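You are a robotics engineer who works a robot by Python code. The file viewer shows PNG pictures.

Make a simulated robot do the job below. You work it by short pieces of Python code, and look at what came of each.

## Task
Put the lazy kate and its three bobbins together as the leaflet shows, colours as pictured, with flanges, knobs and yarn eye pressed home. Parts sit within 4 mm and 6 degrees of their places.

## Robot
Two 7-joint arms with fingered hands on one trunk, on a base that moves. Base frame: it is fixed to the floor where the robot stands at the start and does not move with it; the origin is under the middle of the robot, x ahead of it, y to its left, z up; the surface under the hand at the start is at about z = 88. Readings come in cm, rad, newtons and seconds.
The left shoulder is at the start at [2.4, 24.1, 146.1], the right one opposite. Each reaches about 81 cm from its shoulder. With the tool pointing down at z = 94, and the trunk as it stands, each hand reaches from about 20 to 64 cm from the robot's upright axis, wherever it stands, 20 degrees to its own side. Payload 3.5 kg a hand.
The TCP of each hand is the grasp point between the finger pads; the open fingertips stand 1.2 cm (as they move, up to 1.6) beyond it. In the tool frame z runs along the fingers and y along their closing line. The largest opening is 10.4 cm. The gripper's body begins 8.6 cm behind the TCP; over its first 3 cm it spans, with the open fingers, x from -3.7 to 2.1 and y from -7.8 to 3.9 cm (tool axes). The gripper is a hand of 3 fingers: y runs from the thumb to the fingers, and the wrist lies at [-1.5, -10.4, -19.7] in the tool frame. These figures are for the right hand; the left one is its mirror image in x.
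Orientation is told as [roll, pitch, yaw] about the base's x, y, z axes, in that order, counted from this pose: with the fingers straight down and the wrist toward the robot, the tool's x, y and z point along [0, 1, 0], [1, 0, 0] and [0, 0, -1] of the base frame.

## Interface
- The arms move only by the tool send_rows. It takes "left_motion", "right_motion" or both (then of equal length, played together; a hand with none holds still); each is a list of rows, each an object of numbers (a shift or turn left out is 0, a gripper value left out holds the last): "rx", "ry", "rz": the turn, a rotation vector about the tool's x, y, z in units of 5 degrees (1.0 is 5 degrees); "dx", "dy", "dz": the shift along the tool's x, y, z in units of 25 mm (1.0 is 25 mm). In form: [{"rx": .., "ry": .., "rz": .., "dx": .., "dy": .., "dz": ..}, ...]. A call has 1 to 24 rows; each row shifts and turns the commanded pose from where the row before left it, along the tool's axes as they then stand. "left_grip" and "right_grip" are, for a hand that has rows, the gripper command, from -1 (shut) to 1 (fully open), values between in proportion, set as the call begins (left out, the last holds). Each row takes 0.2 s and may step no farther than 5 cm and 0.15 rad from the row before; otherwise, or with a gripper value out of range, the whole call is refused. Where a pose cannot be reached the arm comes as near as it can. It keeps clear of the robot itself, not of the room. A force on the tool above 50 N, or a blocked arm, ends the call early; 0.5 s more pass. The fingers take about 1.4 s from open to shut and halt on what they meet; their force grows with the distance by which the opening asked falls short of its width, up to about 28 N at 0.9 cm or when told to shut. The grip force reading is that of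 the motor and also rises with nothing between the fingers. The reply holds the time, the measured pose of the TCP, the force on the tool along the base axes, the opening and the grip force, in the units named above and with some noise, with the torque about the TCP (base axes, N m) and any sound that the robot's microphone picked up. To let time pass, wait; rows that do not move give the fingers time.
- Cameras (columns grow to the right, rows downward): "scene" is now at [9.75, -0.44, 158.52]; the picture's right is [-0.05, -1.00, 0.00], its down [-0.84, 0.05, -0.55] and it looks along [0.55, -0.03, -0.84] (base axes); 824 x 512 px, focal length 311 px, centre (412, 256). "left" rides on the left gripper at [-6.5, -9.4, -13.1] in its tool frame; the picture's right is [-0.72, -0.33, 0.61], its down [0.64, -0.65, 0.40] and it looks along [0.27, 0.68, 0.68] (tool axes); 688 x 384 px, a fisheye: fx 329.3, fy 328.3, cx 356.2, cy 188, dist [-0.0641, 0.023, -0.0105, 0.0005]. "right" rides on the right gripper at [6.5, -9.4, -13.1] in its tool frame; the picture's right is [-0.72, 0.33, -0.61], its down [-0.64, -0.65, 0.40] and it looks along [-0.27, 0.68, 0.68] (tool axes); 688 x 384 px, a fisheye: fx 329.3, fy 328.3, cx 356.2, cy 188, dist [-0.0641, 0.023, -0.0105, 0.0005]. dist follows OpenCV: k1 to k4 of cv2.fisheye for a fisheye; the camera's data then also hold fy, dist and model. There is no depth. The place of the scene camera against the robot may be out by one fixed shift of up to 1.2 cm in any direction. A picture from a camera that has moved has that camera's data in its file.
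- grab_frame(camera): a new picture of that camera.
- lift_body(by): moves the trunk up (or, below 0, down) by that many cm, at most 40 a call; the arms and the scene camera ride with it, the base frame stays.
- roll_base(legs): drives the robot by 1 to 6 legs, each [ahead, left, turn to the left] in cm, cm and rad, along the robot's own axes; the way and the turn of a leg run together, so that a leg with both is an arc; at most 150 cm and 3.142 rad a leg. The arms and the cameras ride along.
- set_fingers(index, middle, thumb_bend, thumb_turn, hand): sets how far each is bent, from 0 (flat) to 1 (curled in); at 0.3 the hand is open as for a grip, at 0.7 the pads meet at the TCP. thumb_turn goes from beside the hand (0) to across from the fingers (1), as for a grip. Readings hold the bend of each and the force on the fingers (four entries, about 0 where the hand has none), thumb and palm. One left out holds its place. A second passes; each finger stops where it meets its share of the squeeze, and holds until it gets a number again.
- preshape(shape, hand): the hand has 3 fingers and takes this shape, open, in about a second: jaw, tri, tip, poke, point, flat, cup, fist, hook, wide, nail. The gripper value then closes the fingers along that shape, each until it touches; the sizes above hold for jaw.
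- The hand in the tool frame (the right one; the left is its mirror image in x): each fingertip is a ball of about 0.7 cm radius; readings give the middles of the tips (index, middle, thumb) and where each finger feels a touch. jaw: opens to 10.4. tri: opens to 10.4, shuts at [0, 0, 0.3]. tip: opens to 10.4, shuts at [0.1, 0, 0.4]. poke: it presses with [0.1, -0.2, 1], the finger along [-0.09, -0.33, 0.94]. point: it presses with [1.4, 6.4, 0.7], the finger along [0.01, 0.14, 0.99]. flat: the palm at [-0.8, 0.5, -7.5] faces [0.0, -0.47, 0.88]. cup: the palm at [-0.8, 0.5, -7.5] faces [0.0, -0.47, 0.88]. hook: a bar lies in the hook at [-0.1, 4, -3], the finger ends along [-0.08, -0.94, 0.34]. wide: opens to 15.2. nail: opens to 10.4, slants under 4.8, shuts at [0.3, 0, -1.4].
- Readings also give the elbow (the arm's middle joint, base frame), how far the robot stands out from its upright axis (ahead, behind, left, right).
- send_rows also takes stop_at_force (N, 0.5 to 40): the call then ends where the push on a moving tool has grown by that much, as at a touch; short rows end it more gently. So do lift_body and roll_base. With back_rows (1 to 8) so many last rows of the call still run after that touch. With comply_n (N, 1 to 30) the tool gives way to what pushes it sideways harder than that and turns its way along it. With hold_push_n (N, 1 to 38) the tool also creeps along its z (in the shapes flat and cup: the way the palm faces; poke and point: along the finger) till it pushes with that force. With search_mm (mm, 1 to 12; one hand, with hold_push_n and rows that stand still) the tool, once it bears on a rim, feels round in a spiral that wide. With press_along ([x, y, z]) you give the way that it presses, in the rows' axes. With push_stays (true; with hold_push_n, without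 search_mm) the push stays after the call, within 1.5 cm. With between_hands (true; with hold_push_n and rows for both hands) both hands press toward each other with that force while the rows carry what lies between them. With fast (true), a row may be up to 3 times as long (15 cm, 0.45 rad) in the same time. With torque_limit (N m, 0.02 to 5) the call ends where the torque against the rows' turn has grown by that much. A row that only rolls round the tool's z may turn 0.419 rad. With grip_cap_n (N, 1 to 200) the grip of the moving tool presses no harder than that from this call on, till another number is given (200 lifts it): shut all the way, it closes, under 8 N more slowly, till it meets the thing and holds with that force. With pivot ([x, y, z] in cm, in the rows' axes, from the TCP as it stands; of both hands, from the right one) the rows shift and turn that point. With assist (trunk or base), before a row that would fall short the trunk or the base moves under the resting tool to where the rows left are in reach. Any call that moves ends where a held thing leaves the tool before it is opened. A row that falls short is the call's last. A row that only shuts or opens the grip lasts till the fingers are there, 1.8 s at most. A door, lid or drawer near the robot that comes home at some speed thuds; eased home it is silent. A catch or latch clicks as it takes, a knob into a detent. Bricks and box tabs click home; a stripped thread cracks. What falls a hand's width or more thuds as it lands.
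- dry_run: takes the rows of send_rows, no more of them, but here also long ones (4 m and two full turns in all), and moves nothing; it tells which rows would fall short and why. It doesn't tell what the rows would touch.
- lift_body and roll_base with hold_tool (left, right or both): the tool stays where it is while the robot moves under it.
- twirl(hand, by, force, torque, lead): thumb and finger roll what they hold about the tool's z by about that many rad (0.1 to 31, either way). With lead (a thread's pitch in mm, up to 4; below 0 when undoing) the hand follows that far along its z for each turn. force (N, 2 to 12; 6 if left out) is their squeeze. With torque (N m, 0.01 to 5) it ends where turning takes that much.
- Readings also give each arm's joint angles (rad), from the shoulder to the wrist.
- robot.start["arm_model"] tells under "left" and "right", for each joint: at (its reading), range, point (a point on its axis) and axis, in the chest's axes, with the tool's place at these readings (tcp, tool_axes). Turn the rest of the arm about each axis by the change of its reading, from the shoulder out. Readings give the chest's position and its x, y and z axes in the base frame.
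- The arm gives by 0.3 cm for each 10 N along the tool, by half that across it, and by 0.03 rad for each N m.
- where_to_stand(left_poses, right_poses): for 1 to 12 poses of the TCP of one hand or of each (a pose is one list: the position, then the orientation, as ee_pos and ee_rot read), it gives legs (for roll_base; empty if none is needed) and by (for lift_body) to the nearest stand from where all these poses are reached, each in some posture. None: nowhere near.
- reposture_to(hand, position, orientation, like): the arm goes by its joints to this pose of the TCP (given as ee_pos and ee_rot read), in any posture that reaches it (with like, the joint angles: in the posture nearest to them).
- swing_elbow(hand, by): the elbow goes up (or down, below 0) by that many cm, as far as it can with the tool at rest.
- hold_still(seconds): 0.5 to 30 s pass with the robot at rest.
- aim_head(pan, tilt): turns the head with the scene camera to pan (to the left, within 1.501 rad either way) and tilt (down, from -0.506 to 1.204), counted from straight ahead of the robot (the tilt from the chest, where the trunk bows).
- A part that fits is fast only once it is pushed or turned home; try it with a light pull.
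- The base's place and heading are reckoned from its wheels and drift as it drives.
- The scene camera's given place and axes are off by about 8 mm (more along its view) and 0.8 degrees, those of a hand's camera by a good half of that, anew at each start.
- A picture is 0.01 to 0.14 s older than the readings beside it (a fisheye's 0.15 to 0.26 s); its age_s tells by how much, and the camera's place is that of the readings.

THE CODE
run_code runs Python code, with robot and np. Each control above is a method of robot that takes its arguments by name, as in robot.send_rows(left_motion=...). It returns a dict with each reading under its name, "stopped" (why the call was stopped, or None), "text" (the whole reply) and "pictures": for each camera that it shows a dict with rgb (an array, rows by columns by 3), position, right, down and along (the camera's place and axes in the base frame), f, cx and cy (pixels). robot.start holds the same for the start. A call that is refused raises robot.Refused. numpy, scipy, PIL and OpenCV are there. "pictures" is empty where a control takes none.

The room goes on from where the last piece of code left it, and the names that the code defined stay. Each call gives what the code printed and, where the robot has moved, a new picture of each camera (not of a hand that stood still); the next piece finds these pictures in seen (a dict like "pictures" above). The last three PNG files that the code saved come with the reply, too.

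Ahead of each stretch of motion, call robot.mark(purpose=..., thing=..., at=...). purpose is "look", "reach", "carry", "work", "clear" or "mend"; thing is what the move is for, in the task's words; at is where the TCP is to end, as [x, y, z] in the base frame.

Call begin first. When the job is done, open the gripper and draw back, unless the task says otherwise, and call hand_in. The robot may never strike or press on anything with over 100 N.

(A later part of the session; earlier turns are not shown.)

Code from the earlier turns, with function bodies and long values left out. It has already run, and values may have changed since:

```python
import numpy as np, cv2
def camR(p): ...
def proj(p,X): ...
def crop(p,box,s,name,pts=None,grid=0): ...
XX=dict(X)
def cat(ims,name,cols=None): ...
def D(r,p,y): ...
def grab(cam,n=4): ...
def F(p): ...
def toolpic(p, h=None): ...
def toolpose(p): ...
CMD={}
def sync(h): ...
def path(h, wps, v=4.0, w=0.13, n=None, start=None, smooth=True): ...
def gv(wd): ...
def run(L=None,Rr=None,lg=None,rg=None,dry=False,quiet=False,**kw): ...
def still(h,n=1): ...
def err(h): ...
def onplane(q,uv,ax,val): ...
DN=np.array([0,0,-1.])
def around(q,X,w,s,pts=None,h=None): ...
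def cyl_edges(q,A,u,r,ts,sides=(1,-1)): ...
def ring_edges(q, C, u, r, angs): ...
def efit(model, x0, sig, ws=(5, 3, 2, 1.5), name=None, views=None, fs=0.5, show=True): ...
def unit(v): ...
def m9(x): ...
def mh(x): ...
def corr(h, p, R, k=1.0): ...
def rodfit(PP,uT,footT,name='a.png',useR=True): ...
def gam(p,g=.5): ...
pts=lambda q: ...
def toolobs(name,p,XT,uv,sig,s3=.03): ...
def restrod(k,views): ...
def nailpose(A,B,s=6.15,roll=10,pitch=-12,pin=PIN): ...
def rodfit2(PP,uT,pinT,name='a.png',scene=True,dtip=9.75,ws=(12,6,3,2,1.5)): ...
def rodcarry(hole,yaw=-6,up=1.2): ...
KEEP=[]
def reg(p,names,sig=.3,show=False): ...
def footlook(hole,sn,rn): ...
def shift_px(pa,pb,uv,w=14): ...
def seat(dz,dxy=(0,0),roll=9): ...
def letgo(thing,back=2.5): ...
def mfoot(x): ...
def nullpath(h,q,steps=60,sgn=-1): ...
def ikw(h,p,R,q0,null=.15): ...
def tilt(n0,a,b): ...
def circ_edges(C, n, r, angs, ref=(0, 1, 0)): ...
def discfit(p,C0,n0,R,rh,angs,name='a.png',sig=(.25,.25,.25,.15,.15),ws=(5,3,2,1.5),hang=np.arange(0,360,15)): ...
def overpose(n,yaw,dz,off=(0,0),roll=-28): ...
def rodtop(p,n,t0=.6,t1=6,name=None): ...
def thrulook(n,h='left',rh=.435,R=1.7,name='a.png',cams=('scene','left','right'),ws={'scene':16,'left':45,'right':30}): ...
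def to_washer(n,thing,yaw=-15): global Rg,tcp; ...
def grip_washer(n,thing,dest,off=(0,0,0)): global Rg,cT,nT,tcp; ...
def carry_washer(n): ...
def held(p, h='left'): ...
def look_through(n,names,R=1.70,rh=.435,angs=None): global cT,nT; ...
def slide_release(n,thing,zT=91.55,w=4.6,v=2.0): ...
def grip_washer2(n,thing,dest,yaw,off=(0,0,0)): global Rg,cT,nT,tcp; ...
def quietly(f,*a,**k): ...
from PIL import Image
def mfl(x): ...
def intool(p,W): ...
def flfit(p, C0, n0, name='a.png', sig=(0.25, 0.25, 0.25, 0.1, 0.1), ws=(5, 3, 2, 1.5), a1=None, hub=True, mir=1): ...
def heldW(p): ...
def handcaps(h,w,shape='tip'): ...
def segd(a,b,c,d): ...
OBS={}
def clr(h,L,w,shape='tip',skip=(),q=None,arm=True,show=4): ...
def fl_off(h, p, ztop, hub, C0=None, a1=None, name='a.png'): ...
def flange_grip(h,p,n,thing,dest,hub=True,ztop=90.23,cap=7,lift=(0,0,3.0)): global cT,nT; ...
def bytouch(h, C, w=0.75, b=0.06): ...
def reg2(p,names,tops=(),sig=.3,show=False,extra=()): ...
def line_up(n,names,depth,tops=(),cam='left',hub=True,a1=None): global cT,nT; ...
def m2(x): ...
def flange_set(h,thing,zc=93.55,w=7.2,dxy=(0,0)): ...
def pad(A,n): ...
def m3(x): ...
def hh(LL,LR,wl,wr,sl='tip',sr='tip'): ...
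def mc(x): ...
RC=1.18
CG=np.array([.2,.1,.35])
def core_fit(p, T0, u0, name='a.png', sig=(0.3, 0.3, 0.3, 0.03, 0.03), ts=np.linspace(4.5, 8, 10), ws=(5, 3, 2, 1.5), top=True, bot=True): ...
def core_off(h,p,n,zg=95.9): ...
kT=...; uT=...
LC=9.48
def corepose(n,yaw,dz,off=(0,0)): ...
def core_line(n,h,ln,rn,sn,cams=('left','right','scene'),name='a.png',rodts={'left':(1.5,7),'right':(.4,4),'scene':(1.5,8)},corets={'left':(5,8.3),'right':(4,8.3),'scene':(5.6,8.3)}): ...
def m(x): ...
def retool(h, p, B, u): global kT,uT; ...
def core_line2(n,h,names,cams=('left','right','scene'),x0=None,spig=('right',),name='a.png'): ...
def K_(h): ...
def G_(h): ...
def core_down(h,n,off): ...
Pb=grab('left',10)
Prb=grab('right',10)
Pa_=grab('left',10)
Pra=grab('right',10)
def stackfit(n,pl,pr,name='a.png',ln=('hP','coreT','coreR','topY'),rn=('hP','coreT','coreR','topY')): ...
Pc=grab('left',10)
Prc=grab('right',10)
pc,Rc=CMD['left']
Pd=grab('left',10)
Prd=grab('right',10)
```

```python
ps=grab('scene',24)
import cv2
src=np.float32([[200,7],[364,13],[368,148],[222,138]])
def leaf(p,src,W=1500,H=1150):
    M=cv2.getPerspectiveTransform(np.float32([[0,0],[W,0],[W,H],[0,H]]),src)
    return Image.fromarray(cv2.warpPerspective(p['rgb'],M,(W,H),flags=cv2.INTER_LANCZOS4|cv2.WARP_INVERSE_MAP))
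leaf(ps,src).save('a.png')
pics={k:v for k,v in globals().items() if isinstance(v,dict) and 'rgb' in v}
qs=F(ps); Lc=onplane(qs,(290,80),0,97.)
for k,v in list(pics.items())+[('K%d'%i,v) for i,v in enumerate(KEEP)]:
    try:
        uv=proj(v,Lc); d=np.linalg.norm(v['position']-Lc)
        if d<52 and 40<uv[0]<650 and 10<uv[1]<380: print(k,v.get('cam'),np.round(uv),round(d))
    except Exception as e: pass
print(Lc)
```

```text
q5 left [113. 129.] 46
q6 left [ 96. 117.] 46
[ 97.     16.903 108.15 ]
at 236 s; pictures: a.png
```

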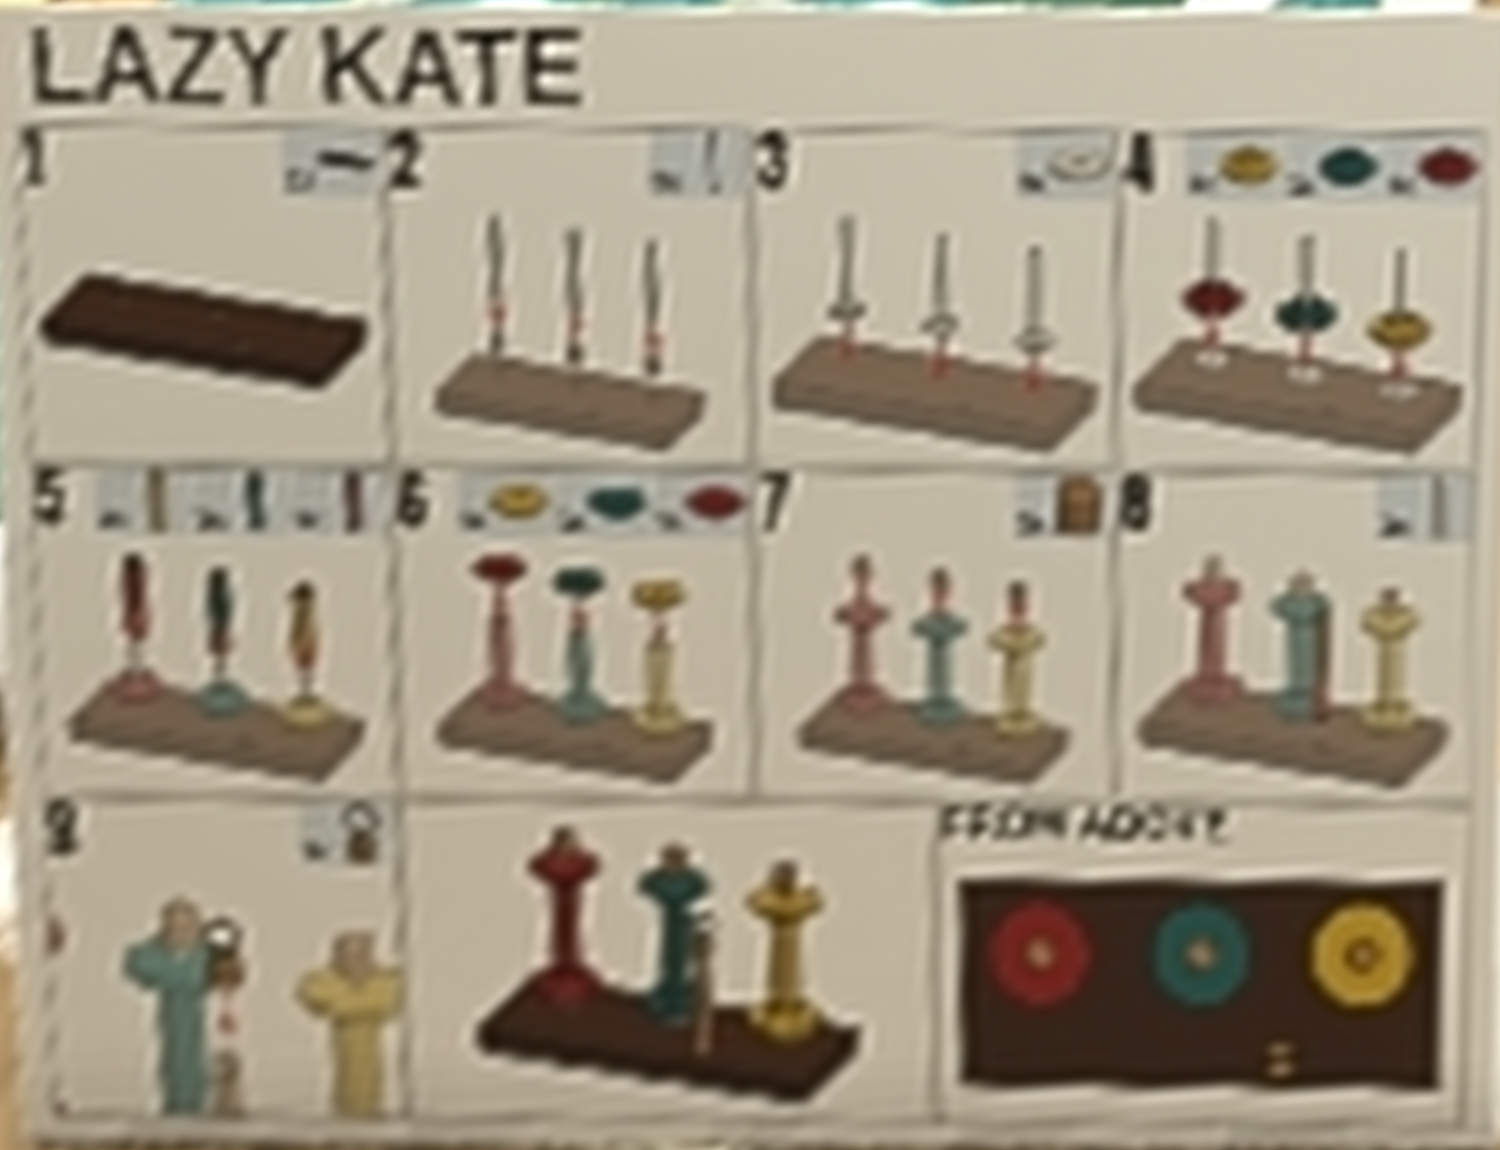

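```python
sync('left'); pc,Rc=CMD['left']; print(pc)
r=run([(pc+[0,0,-.45],Rc),(pc+[0,0,-.85],Rc)],quiet=True); print(r['left_wrist_force'])
r=run(still('left',7),hold_push_n=28,grip_cap_n=200); print([l for l in r['text'].splitlines() if 'sound' in l or 'click' in l or 'hear' in l])
Pe=grab('left',10); Pre=grab('right',10); print(np.mean([toolpose(grab('left',1))[0] for k in range(6)],0))
cat([crop(gam(p,.7),(120,10,180,115),8,None) for p in(Prb,Pra,Pre)],'b.png')
```

```text
[ 52.092 -10.313 101.842]
[0.4, 0.4, -0.1]
t 238.5 stopped None
 left pos [52.1, -10.39, 100.55] rpy [ -0.2  -1.8 -30.4] F [-0.9, 1.8, 25.6] T [0.05, -0.03, 0.01] w 1.52 gf 28.4 ff [19.0, 15.5, 0.0, 0.1, 30.8, 0.0]
 left_mean force: [-1.54, 1.19, 20.53]
 left_touch: [[-0.37, 0.99, 0.29], [0.82, 0.93, 0.51], [-0.06, -1.2, 0.3]]
 right_mean force: [0.06, 0.04, -0.06]
 left joints allow a turn about the tool's z of: [3.84, -1.92]
[]
[ 52.185 -10.324 100.345]
at 238 s; pictures: scene, left, b.png
```

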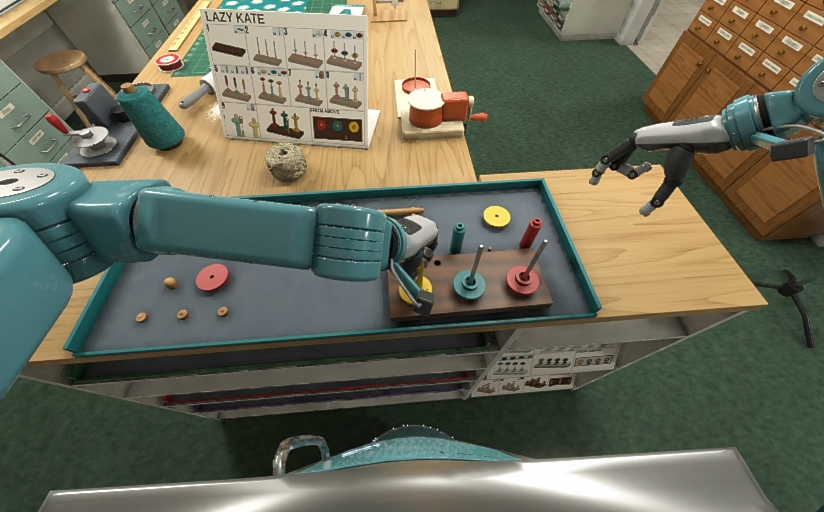

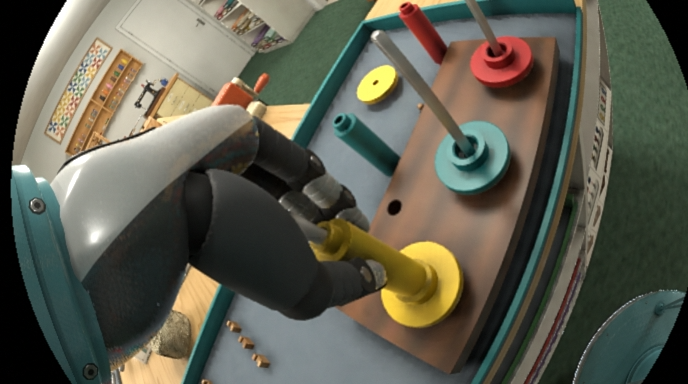

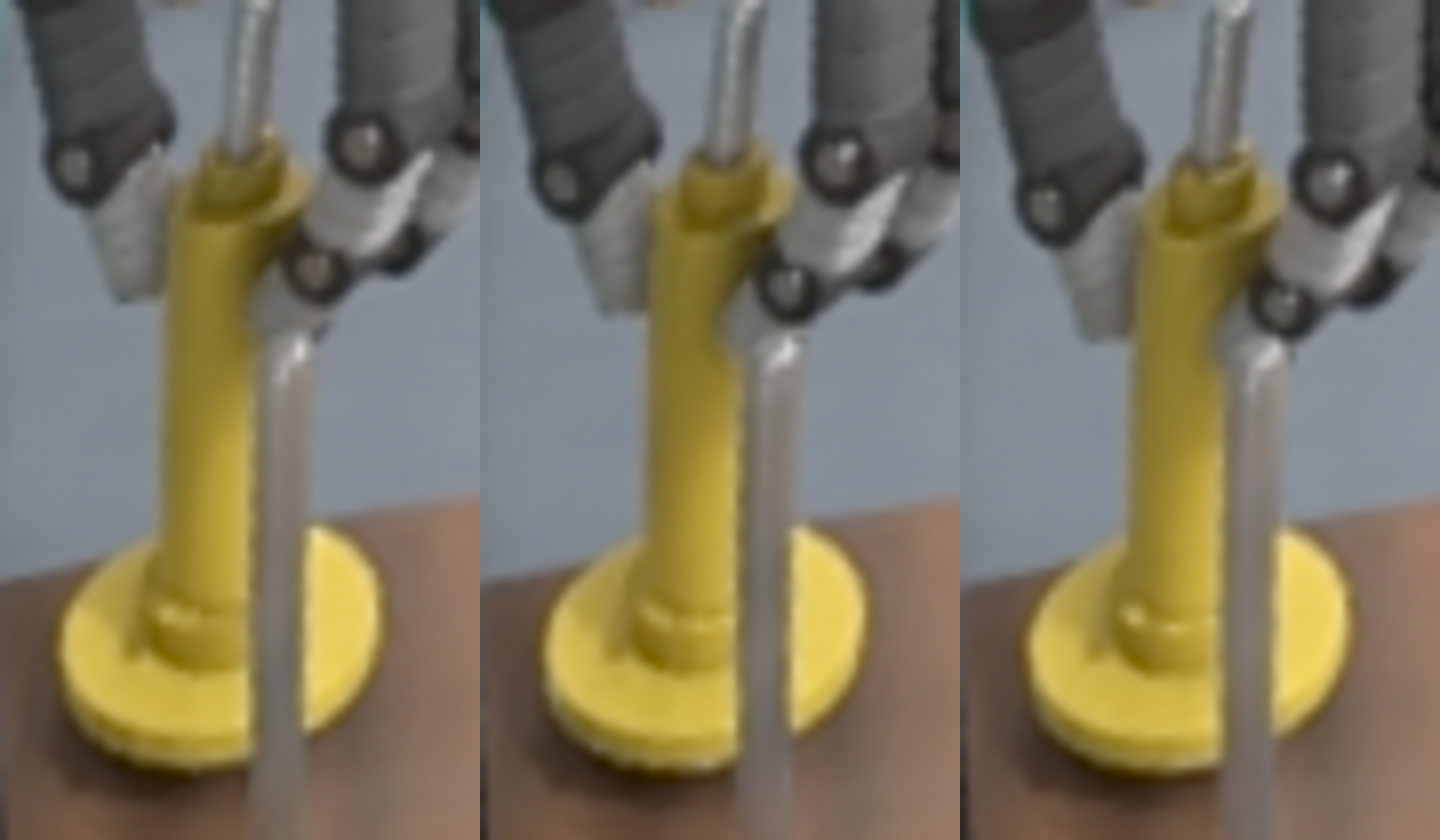

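```python
pc,Rc=CMD['left']
r=run(path('left',[(pc+[0,0,2.75],Rc)],v=.8)+[(pc+[0,0,2.75],Rc)])
Prf=grab('right',10); print(np.mean([toolpose(grab('left',1))[0] for k in range(6)],0))
cat([crop(gam(p,.7),(120,10,180,115),8,None) for p in(Pre,Prf)],'b.png')
```

```text
t 239.8 stopped None
 left pos [52.12, -10.19, 101.8] rpy [  0.1  -1.1 -29.8] F [-0.2, -0.1, -0.8] T [0.01, -0.03, -0.02] w 1.49 gf 19.5 ff [12.1, 8.2, 0.0, 0.0, 17.1, 0.0]
 left_touch: [[-0.44, 1.05, 0.28], [0.9, 0.88, 0.28], [-0.1, -1.09, 0.33]]
 left joints allow a turn about the tool's z of: [3.84, -1.92]
[ 52.087 -10.13  101.764]
at 240 s; pictures: scene, left, b.png
```

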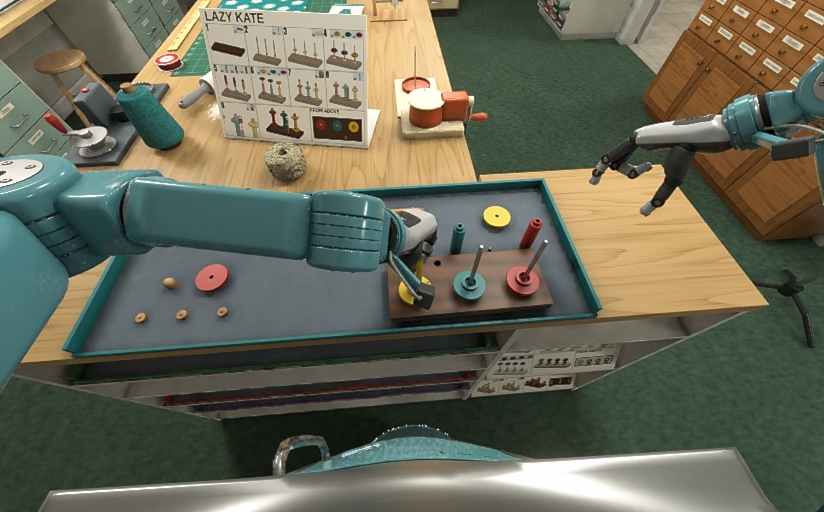

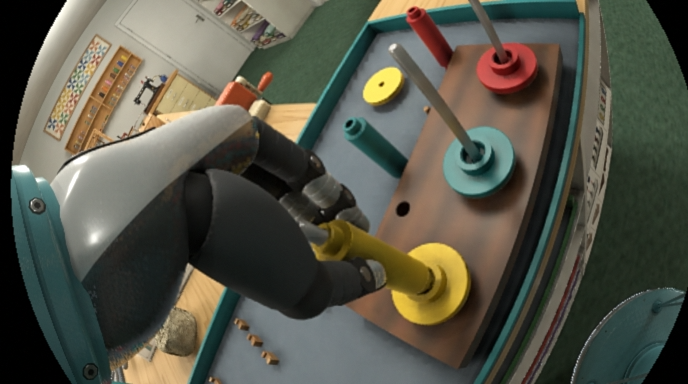

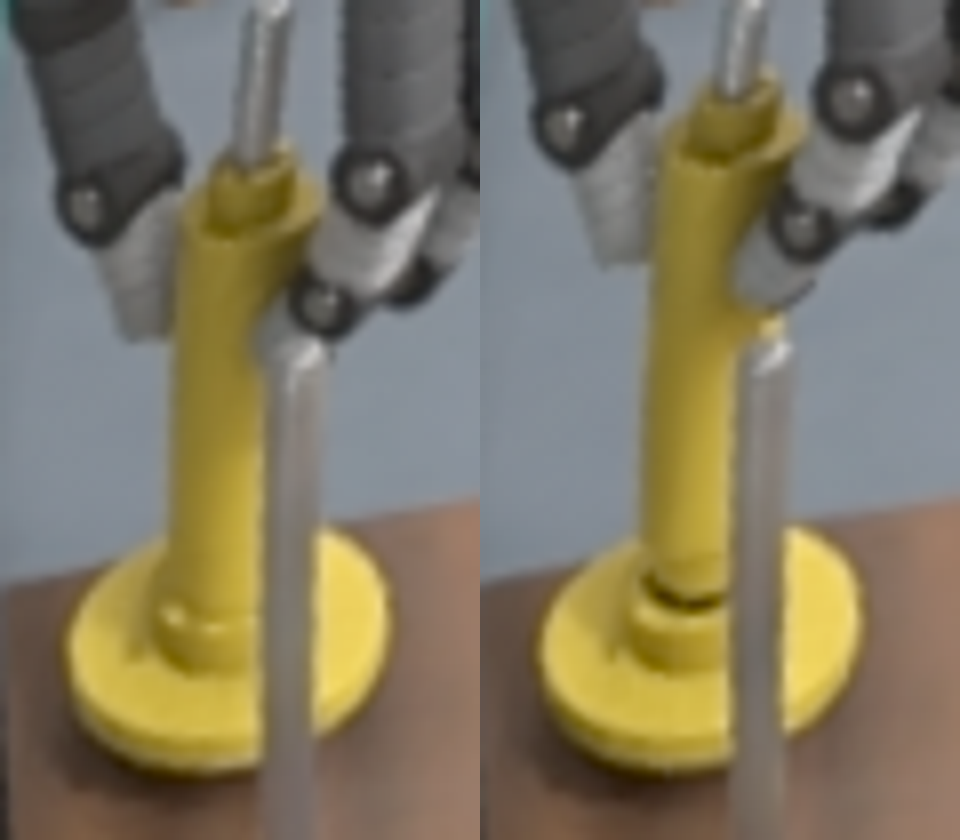

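```python
sync('left'); pc,Rc=CMD['left']
robot.mark(purpose='carry',thing='yellow core',at=list(pc-[0,0,1.05]))
r=run(path('left',[(pc-[0,0,1.6],Rc)],v=.4),stop_at_force=3.0,grip_cap_n=12)
print(toolpose(grab('left',1))[0])
if r['stopped']:
    robot.mark(purpose='clear',thing='yellow core',at=list(pc+[0,0,6]))
    r=run(still('left',1),lg=gv(4.0),quiet=True); print(r.get('left_touch'),r['left_gripper_width'],err('left'))
    OBS['cL']=(XX['hL']+[0,0,2],XX['hL']+[0,0,10.2],1.2)
    Prf=grab('right',10); cat([crop(gam(p,.7),(120,10,180,115),8,None) for p in(Prb,Prf)],'b.png')
    ps=grab('scene',8); reg2(ps,['coreT','coreR','topY','topT','topR'],show=True)
```

```text
t 241.4 stopped stopped in row 5 (left hand): the force on the tool changed by as much as was asked; the commanded pose now lies on the row's line, as far along as the tool got
 left pos [52.02, -10.3, 100.65] rpy [  0.1  -1.1 -29.8] F [0.3, 0.2, 1.1] T [-0.01, -0.07, 0.02] w 1.6 gf 10.6 ff [5.9, 5.4, 0.1, 0.0, 9.1, 0.0]
 left_touch: [[-0.29, 1.01, 0.27], [0.84, 0.7, 0.22], [-0.04, -1.22, 0.28]]
 left joints allow a turn about the tool's z of: [3.84, -1.92]
 stopped in row 5 (left hand): the force on the tool changed by as much as was asked; the commanded pose now lies on the row's line, as far along as the tool got
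[ 52.013 -10.199 100.718]
None 3.9 (array([ 0.007,  0.019, -0.061]), array([0.02, 0.06, 0.03]))
scene coreT [-0.01 -0.01] 0.37 0.013 48
scene coreR [ 0.01 -0.03] 0.38 0.013 48
scene topY [-0.04  0.  ] 0.4 0.023 48
bad topT (array([71.418, 28.24 , 90.316]), np.float64(0.4095064362561539), 0.05337889464548423, 48)
scene topR [-0.01 -0.01] 0.4 0.019 48
reg scene 4 [-0.01  0.    0.01] [ 0.01 -0.    0.  ] px [0.01 0.08 0.09 0.01]
at 243 s; pictures: scene, left, b.png
```

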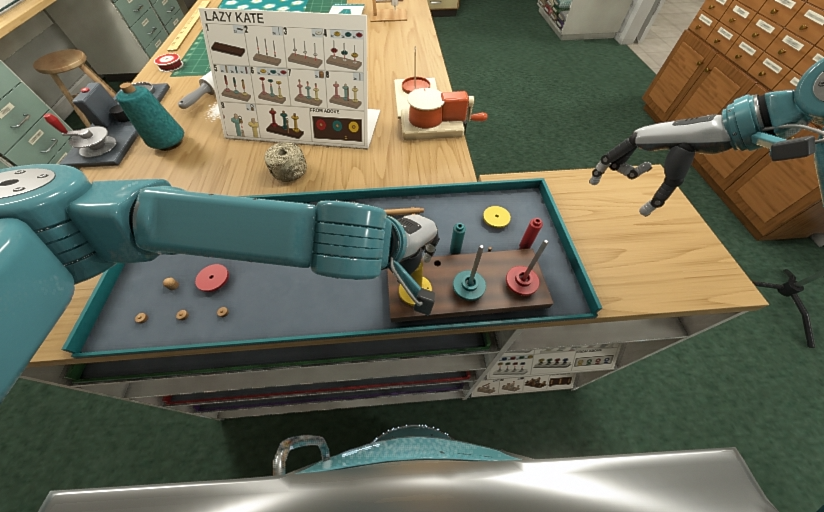

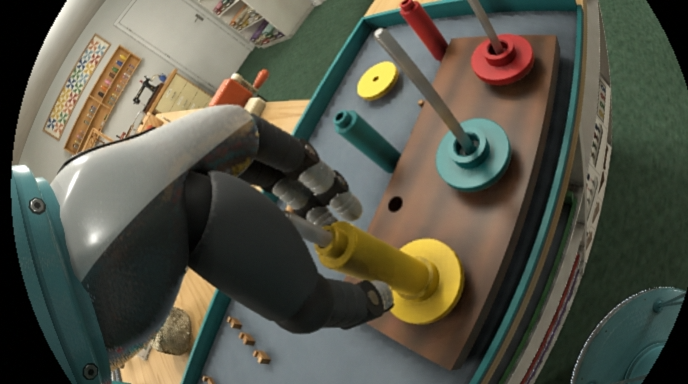

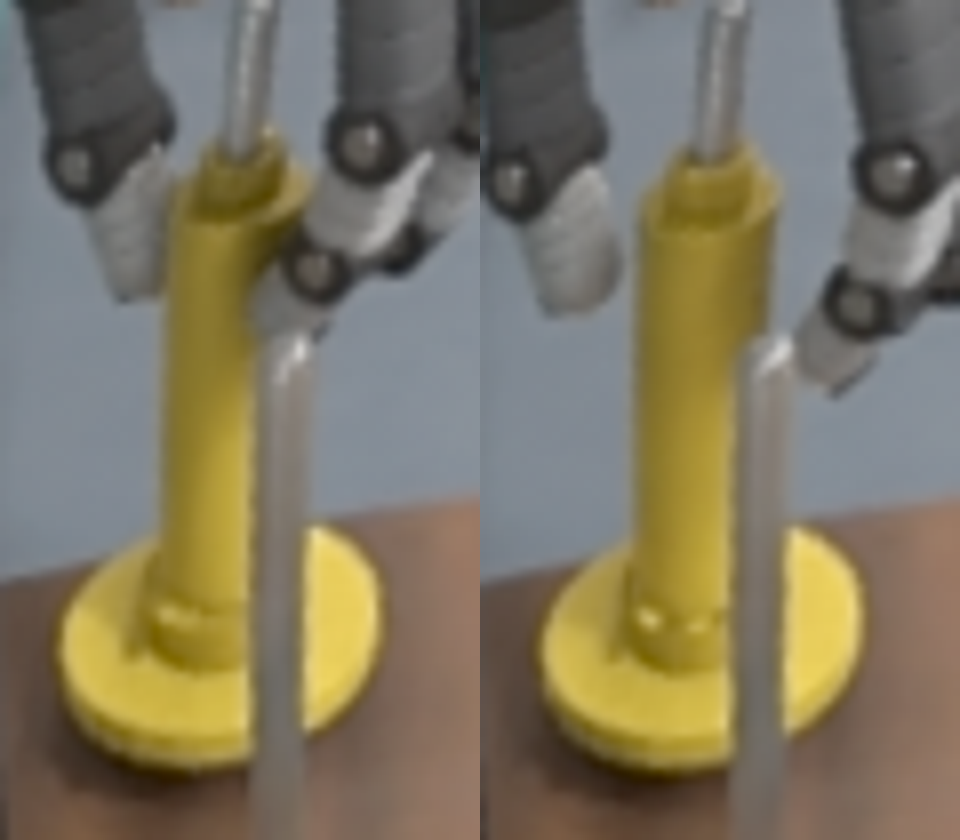

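```python
p0,Q0=CMD['left']
def to_core(h,n,yaw,via):
    Rg=D(0,0,yaw); g=np.r_[XX[n][:2],95.9]-Rg@(CG*[1 if h=='left' else -1,1,1]); pre=g+[0,0,4.3]
    return path(h,via(Rg,pre)+[(pre,Rg)],v=3.4),g,Rg
via=lambda Rg,pre:[(p0+[0,0,5.2],Q0),(p0+[2.0,-1.5,7.8],Q0),(pre+[-2.2,1.6,5.2],Rg)]
for yaw in(-15,-30,-45):
    L,g,Rg=to_core('left','coreT',yaw,via); clr('left',L[1:]+[(g,Rg)],4,'jaw',skip=('coreT',))
L,g,Rg=to_core('left','coreT',-42,via); print(np.round([p for p,_ in L],1))
```

```text
left 8 [((1.4, 'thb2', 1), 'rodhL'), ((2.6, 'thb2', 0), 'cL'), ((3.0, 'thb0', 7), 'rodhM'), ((6.5, 'cam', 7), 'rodhR')]
left 8 [((1.4, 'thb2', 1), 'rodhL'), ((2.6, 'thb2', 0), 'cL'), ((2.8, 'cam', 7), 'rodhM'), ((9.4, 'cam', 7), 'rodhR')]
left 8 [((1.4, 'thb2', 1), 'rodhL'), ((2.6, 'thb2', 0), 'cL'), ((3.9, 'cam', 7), 'rodhM'), ((10.1, 'idx', 7), 'coreR')]
[[ 52.  -10.2 102.8]
 [ 52.  -10.2 105.9]
 [ 53.9 -11.6 108.5]
 [ 56.4 -13.7 108.1]
 [ 59.  -16.  106.9]
 [ 61.  -17.6 105.2]
 [ 62.3 -18.5 102.2]
 [ 62.7 -18.8 100.6]]
at 243 s; pictures: none, as the robot has not moved
```

```python
def core_grip(h,n,thing,dest):
    global kT,uT
    kw,g=K_(h),G_(h); CGh=CG*[1 if h=='left' else -1,1,1]
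    d=core_off(h,grab(h,8),n)
    if np.linalg.norm(d[:2])>.7: return
    pc,Rc=CMD[h]; tg=pc+d*[.75,.75,1]
    L=path(h,[(tg+[0,0,2.6],Rc),(tg,Rc)],v=1.5); L+=[L[-1]]*2
    r=run(**kw(L),quiet=True); print(r['stopped'],r.get(h+'_touch'))
    if r['stopped'] or r.get(h+'_touch'): return
    d=core_off(h,grab(h,8),n)
    if np.linalg.norm(d[:2])>.45: return
    if np.linalg.norm(d[:2])>.12: tg=tg+d*[.85,.85,0]; run(**kw([(tg,Rc)]),quiet=True)
    r=run(**kw(still(h,2)),**g(-1),grip_cap_n=7.5); print(r[h+'_fingertips'])
    T=r.get(h+'_touch')
    if not(T and T[0] and T[1] and T[2]): return
    robot.mark(purpose='carry',thing=thing,at=list(XX[dest]+[0,0,9.3]))
    L=path(h,[(tg+[0,0,4.5],Rc)],v=1.3); r=run(**kw(L+[L[-1]]),grip_cap_n=12,quiet=True); print(r[h+'_fingertips'],r.get(h+'_touch'))
    kT,uT=core_fit(grab(h,8),CGh*[.3,.5,1]-[0,0,2.3],Rc.T@DN,ts=np.linspace(5.2,8.3,10)); print(kT,uT,Rc@uT)
    return True
robot.mark(purpose='reach',thing='teal core',at=list(g))
r=run(L+[L[-1]]*2); print(err('left'),r['left_joint angles'])
if not r['stopped']: print(core_grip('left','coreT','teal core','hM'))
```

```text
t 245.0 stopped None
 left pos [62.86, -18.85, 100.59] rpy [ -0.3   0.2 -42.2] F [-0.1, -0.2, 0.6] T [0.01, -0.01, 0.0] w 3.9 gf 0.2 ff [0.1, 0.0, 0.1, 0.0, 0.0, 0.0]
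 left_mean force: [0.6, -0.06, -0.28]
 right_mean force: [0.25, 0.01, -0.06]
 left joints allow a turn about the tool's z of: [1.222, -1.396]
(array([0.299, 0.109, 0.012]), array([-0.07,  0.35, -0.19])) [1.417, 0.08, -1.585, 1.414, 0.965, -0.977, 0.703]
core offset [-0.191 -0.123 -4.311] (np.float64(0.4368165734313879), 0.006080849120737364, 48)
None None
core offset [0.016 0.01  0.162] (np.float64(0.4313142647818651), 0.006292976857580956, 48)
t 247.9 stopped None
 left pos [62.57, -18.94, 96.15] rpy [ -0.3   0.2 -42.1] F [0.0, 0.5, 0.5] T [-0.03, -0.05, 0.01] w 1.65 gf 4.9 ff [1.6, 2.6, 0.1, 0.0, 4.5, 0.0]
 left_mean force: [-0.16, 0.01, 0.23]
 left_touch: [[-0.33, 1.21, 0.48], [0.81, 1.19, 0.44], [0.07, -0.88, 0.35]]
 right_mean force: [-0.05, 0.3, 0.04]
 left joints allow a turn about the tool's z of: [1.047, -1.396]
[[-0.58, 1.74, 0.46], [1.23, 1.74, 0.47], [0.06, -1.52, 0.33]]
[[-0.67, 1.56, 0.33], [1.19, 1.7, 0.44], [0.06, -1.52, 0.33]] [[-0.42, 1.11, 0.39], [0.82, 1.17, 0.34], [0.16, -0.97, 0.31]]
fit [ 0.206  0.062 -1.972 -0.001 -0.017] sd [0.067 0.096 0.117 0.005 0.007] med px 0.17 n 45
[ 0.206  0.062 -1.972] [-0.001  0.017  1.   ] [ 0.012 -0.012 -1.   ]
True
at 250 s; pictures: scene, left, a.png
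```

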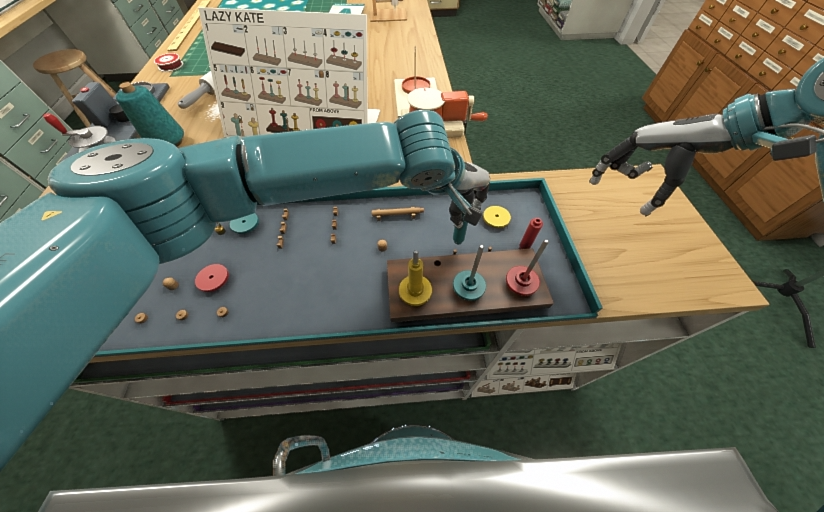

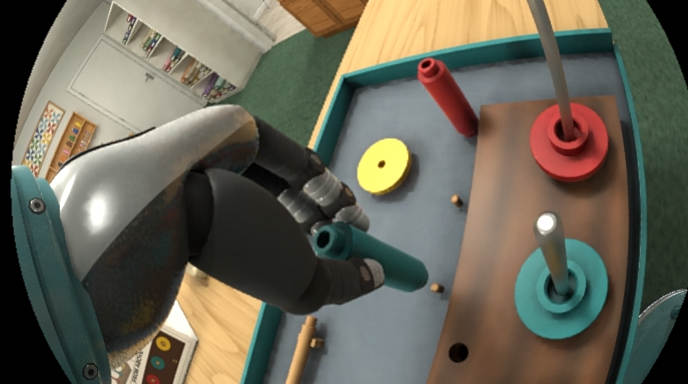

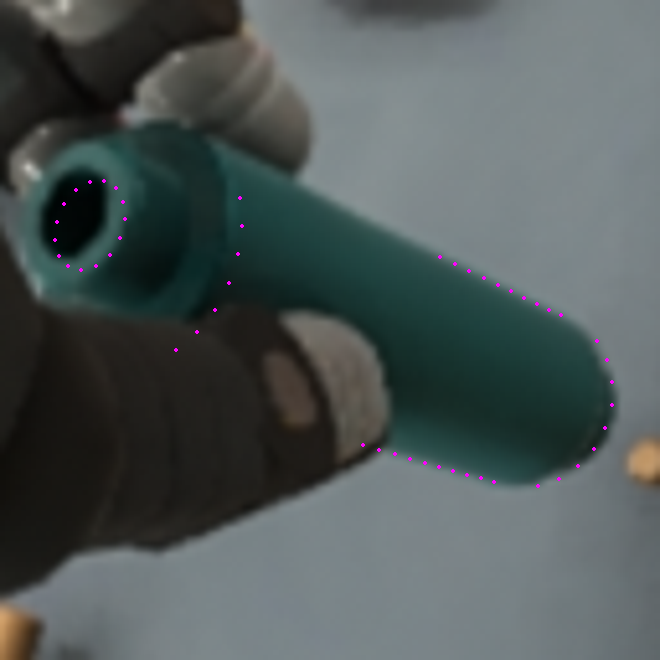

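```python
def core_two(h,names,K0,ts={'left':(3.5,8.3),'right':(3.5,8.3)},name='a.png'):
    o_='right' if h=='left' else 'left'
    P={c:grab(c,10) for c in(h,o_)}; Q={c:reg2(P[c],names[c]) for c in P}
    q=Q[h]; qt=toolpic(P[h]); Rw=camR(q)@camR(qt).T; K=q['position']+Rw@(K0-qt['position']); U=Rw@np.array([0,0,1.]); so=Q[o_]
    def m(x):
        K=x[:3]; u=-tilt(-U,x[3],x[4]); R=x[5]
        return [(q,*cyl_edges(q,K,u,R,np.linspace(5.2,8.3,10))),(q,*ring_edges(q,K,-u,.43,np.arange(0,360,24))),(q,*ring_edges(q,K+8.61*u,-u,R,np.linspace(-60,60,9))),
                (so,*cyl_edges(so,K,u,R,np.linspace(*ts[o_],12))),(so,*ring_edges(so,K+8.61*u,-u,R,np.r_[np.linspace(-80,-50,4),np.linspace(50,80,4)]))]
    x=efit(m,np.r_[K,0,0,1.15],[.25,.25,.25,.02,.02,.03],ws=(4,2.5,1.5,1.2),name=name); u=-tilt(-U,x[3],x[4]); retool(h,P[h],x[:3]+LC*u,u); print(kT,uT,u)
core_two('left',{'left':['hP','coreR','topY'],'right':['hP','coreR','topY']},np.array([.25,.15,-2.2]))
```

```text
reg left 3 [-0.07  0.13  0.15] [-0.06 -0.08  0.1 ] px [0.21 0.26 0.23]
reg right 3 [0.01 0.02 0.01] [-0.03  0.02 -0.08] px [0.39 0.06 0.14]
fit [ 62.908 -18.88  102.779   0.      0.005   1.156] sd [0.047 0.011 0.044 0.007 0.002 0.008] med px 0.19 n 78
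[ 0.175  0.098 -2.203] [-0.003  0.003  1.   ] [-0.005 -0.003 -1.   ]
at 250 s; pictures: a.png
```

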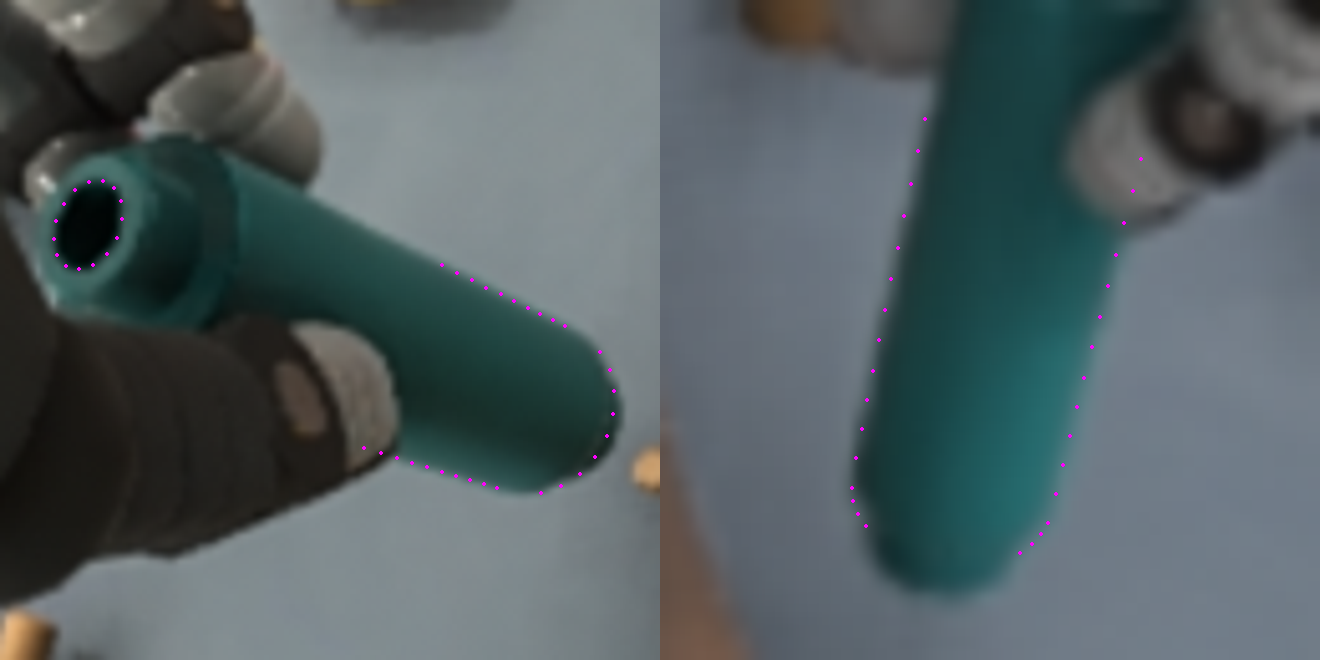

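```python
OBS.pop('coreT',None)
T,Rp=corepose('hM',-36,.55); p0,Q0=CMD['left']
L=path('left',[(p0+[-.3,0,6.5],Q0),([60.3,-19.2,113],Q0),(T+[2.8,.4,1.1],Rp),(T,Rp)],v=3.4); L+=[L[-1]]*3
print(np.round([p for p,_ in L],1)[:-3]); clr('left',L,2,'jaw'); hh(L,[CMD['right']]*len(L),2,7,'jaw')
d=run(L+path('left',[(T-[0,0,13],Rp)],start=L[-1]),dry=True)
if 'every row' in d['text']:
    r=run(L); print(err('left'),r['left_joint angles'],r['left_elbow'])
    NM={'left':['hP','coreR','topY'],'right':['hP','coreR','topY'],'scene':['hP','coreR','topY','topR']}
    off,u,Q,x=core_line2('hM','left',NM)
```

```text
[[ 62.5 -18.9 102.4]
 [ 62.4 -18.9 105.4]
 [ 62.1 -18.9 108.3]
 [ 61.2 -19.1 111.5]
 [ 59.8 -19.3 113.4]
 [ 56.8 -19.6 114.4]
 [ 53.9 -20.  114.1]
 [ 52.7 -20.2 113.4]]
left 11 [((5.9, 'thb0', 0), 'rodhM'), ((6.6, 'thb0', 0), 'rodhL'), ((7.9, 'thb1', 0), 'cL'), ((10.4, 'idx2', 10), 'rodhR')]
hands (16.6, 'idx', 'idx', 1)
dry 16 every row is in reach
left fingertips at the last pose, as now bent (base frame): [[53.5, -21.5, 99.9], [54.7, -20.1, 99.9], [51.5, -19.3, 100.1]]
t 251.9 stopped None
 left pos [52.9, -20.3, 113.37] rpy [ -0.1   0.2 -36.2] F [0.6, 0.9, -0.4] T [-0.01, 0.02, 0.0] w 1.6 gf 12.7 ff [6.4, 5.9, 0.0, 0.0, 11.4, 0.0]
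 left_mean force: [-0.28, -0.14, -0.61]
 left_touch: [[-0.39, 1.07, 0.33], [0.76, 1.2, 0.4], [0.11, -0.91, 0.31]]
 right_mean force: [-0.3, 0.05, -0.07]
 left joints allow a turn about the tool's z of: [2.094, -1.396]
(array([0.271, 0.106, 0.003]), array([-0.14,  0.17, -0.3 ])) [1.662, 0.065, -1.466, 1.829, 1.045, -1.374, 1.129] [46.75, 15.05, 130.53]
reg left 3 [0.01 0.05 0.06] [-0.06 -0.01  0.  ] px [0.41 0.27 0.17]
reg right 3 [0.02 0.02 0.02] [-0.03  0.02 -0.09] px [0.42 0.12 0.15]
bad topY (array([ 71.764, -28.714,  90.318]), np.float64(0.5593653079490777), 0.038779186630392704, 40)
reg scene 3 [-0.01 -0.    0.  ] [ 0.01 -0.01  0.  ] px [0.05 0.03 0.01]
fit [ 53.131 -19.989 106.008   0.006   0.003  -0.059   0.042   1.159] sd [0.021 0.014 0.029 0.004 0.002 0.019 0.022 0.01 ] med px 0.27 n 154
one view [0.274 0.141 0.483] off [0.319 0.057 0.446] axis [-0.009 -0.005 -1.   ]
at 252 s; pictures: scene, left, a.png
```

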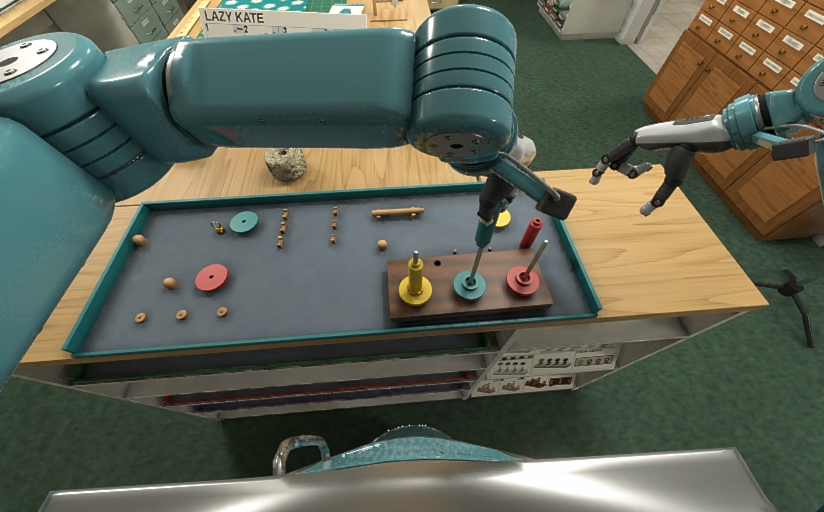

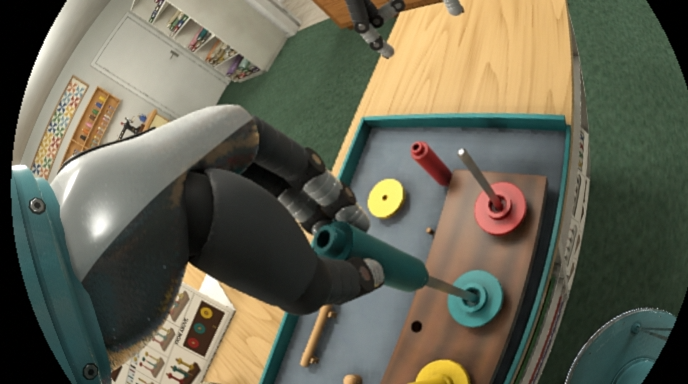

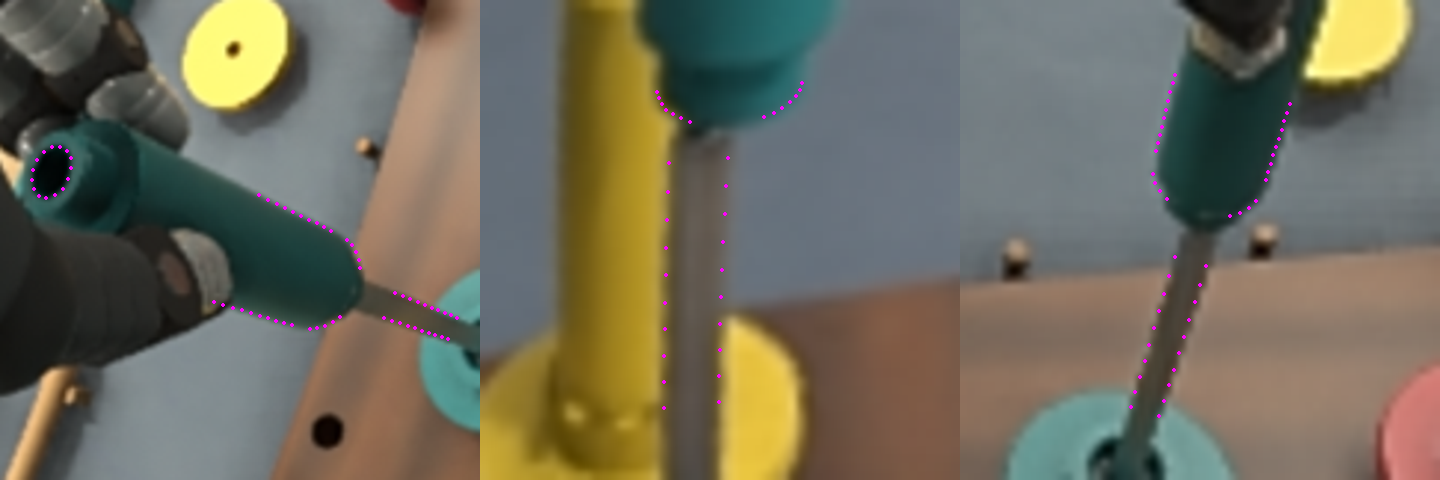

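```python
pc,Rc=CMD['left']; pn=pc+[-.27,-.05,-.15]
r=run([(pn,Rc)]*2,quiet=True); print(err('left'))
off,u,Q,x=core_line2('hM','left',NM)
if np.linalg.norm(off[:2])<.13:
    core_down('left','hM',off)
    pr=grab('right',10); around(gam(F(pr),.7),XX['hM']+[0,0,6],30,8,h=55).save('b.png')
```

```text
(array([ 0.212,  0.033, -0.056]), array([-0.17,  0.17, -0.23]))
reg left 3 [-0.15  0.05  0.1 ] [-0.06 -0.1   0.06] px [0.35 0.2  0.19]
reg right 3 [0.03 0.02 0.02] [-0.03  0.02 -0.09] px [0.47 0.12 0.15]
bad topY (array([ 72.256, -29.056,  90.318]), np.float64(0.5568955274024214), 0.04532729201509167, 45)
reg scene 3 [-0.01 -0.01  0.01] [ 0.01 -0.01  0.01] px [0.03 0.03 0.02]
fit [ 53.063 -20.034 105.95   -0.017  -0.     -0.055   0.005   1.173] sd [0.022 0.01  0.027 0.004 0.002 0.019 0.019 0.008] med px 0.21 n 148
one view [0.105 0.046 0.323] off [0.249 0.048 0.388] axis [ 0.009 -0.004 -1.   ]
at 252 s; pictures: scene, left, a.png
```

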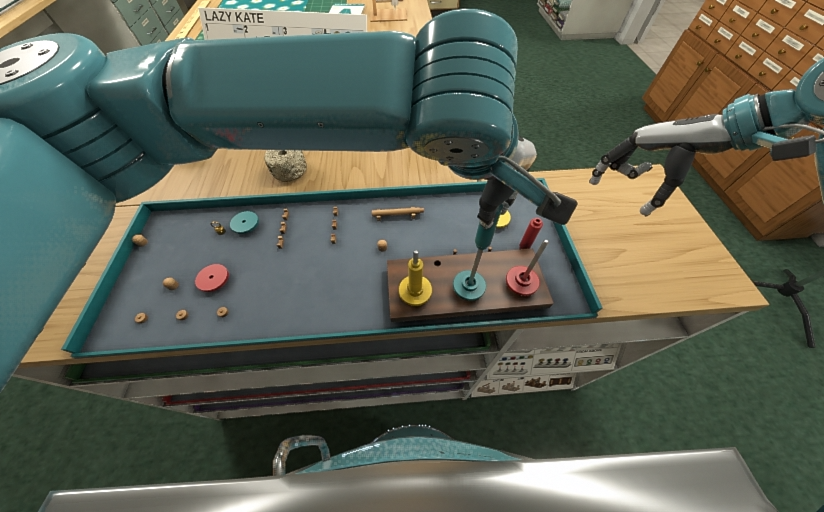

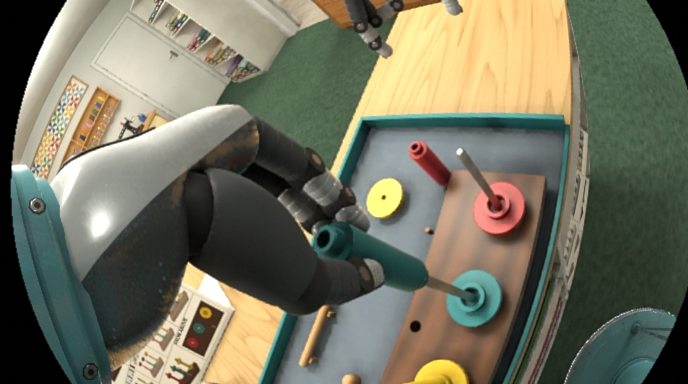

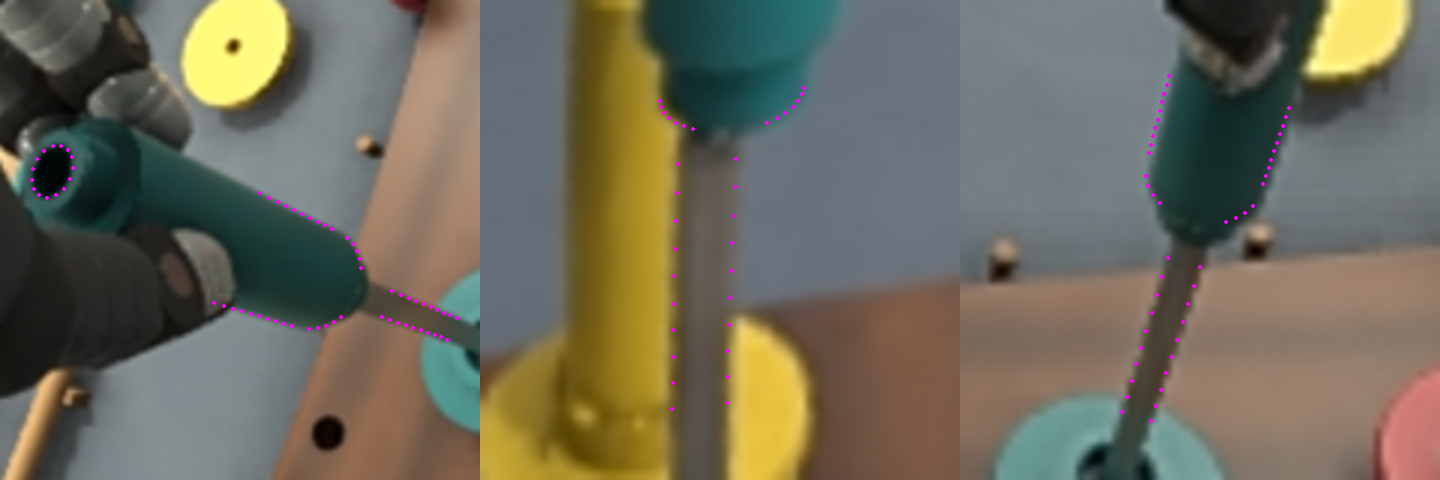

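```python
r=run(still('left',2),quiet=True); print(err('left'))
off,u,Q,x=core_line2('hM','left',NM)
if np.linalg.norm(off[:2])<.15:
    core_down('left','hM',off)
    pr=grab('right',10); around(gam(F(pr),.7),XX['hM']+[0,0,6],30,8,h=55).save('b.png')
```

```text
(array([ 0.217,  0.021, -0.06 ]), array([-0.15,  0.19, -0.26]))
reg left 3 [-0.04  0.1   0.04] [-0.09 -0.08  0.05] px [0.16 0.29 0.25]
reg right 3 [0.02 0.02 0.02] [-0.05  0.02 -0.07] px [0.44 0.13 0.04]
bad topY (array([ 71.82 , -28.827,  90.318]), np.float64(0.6894670662221881), 0.05710714922262616, 47)
reg scene 3 [-0.01 -0.    0.  ] [ 0.01 -0.01  0.01] px [0.04 0.03 0.  ]
fit [ 52.814 -20.032 105.913   0.009   0.     -0.062   0.004   1.157] sd [0.02  0.011 0.025 0.004 0.002 0.02  0.02  0.008] med px 0.20 n 152
one view [0.051 0.06  0.333] off [0.006 0.052 0.351] axis [-0.001 -0.004 -1.   ]
t 254.4 stopped None
 left pos [52.39, -20.05, 111.22] rpy [ -0.1   0.2 -36.2] F [-0.2, 0.0, -0.1] T [0.0, -0.01, 0.02] w 1.6 gf 11.8 ff [6.5, 6.0, 0.0, 0.0, 11.4, 0.0]
 left_touch: [[-0.42, 1.17, 0.33], [0.83, 1.19, 0.33], [0.14, -0.9, 0.22]]
 left joints allow a turn about the tool's z of: [2.269, -1.396]
None [0.1, 0.2, -0.8]
t 257.9 stopped stopped in row 7 (left hand): the force on the tool changed by as much as was asked; the commanded pose now lies on the row's line, as far along as the tool got
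 left pos [52.46, -20.26, 100.91] rpy [ -0.1   0.2 -36.2] F [-0.8, -0.9, 1.1] T [0.0, 0.02, 0.02] w 1.67 gf 11.9 ff [7.3, 7.3, 0.1, 0.0, 12.0, 0.0]
 left_touch: [[-0.41, 1.16, 0.34], [0.7, 1.22, 0.43], [0.05, -1.0, 0.34]]
 left joints allow a turn about the tool's z of: [2.094, -1.396]
 stopped in row 7 (left hand): the force on the tool changed by as much as was asked; the commanded pose now lies on the row's line, as far along as the tool got
lower end [ 52.629 -20.196  93.62 ]
at 258 s; pictures: scene, left, a.png, b.png
```

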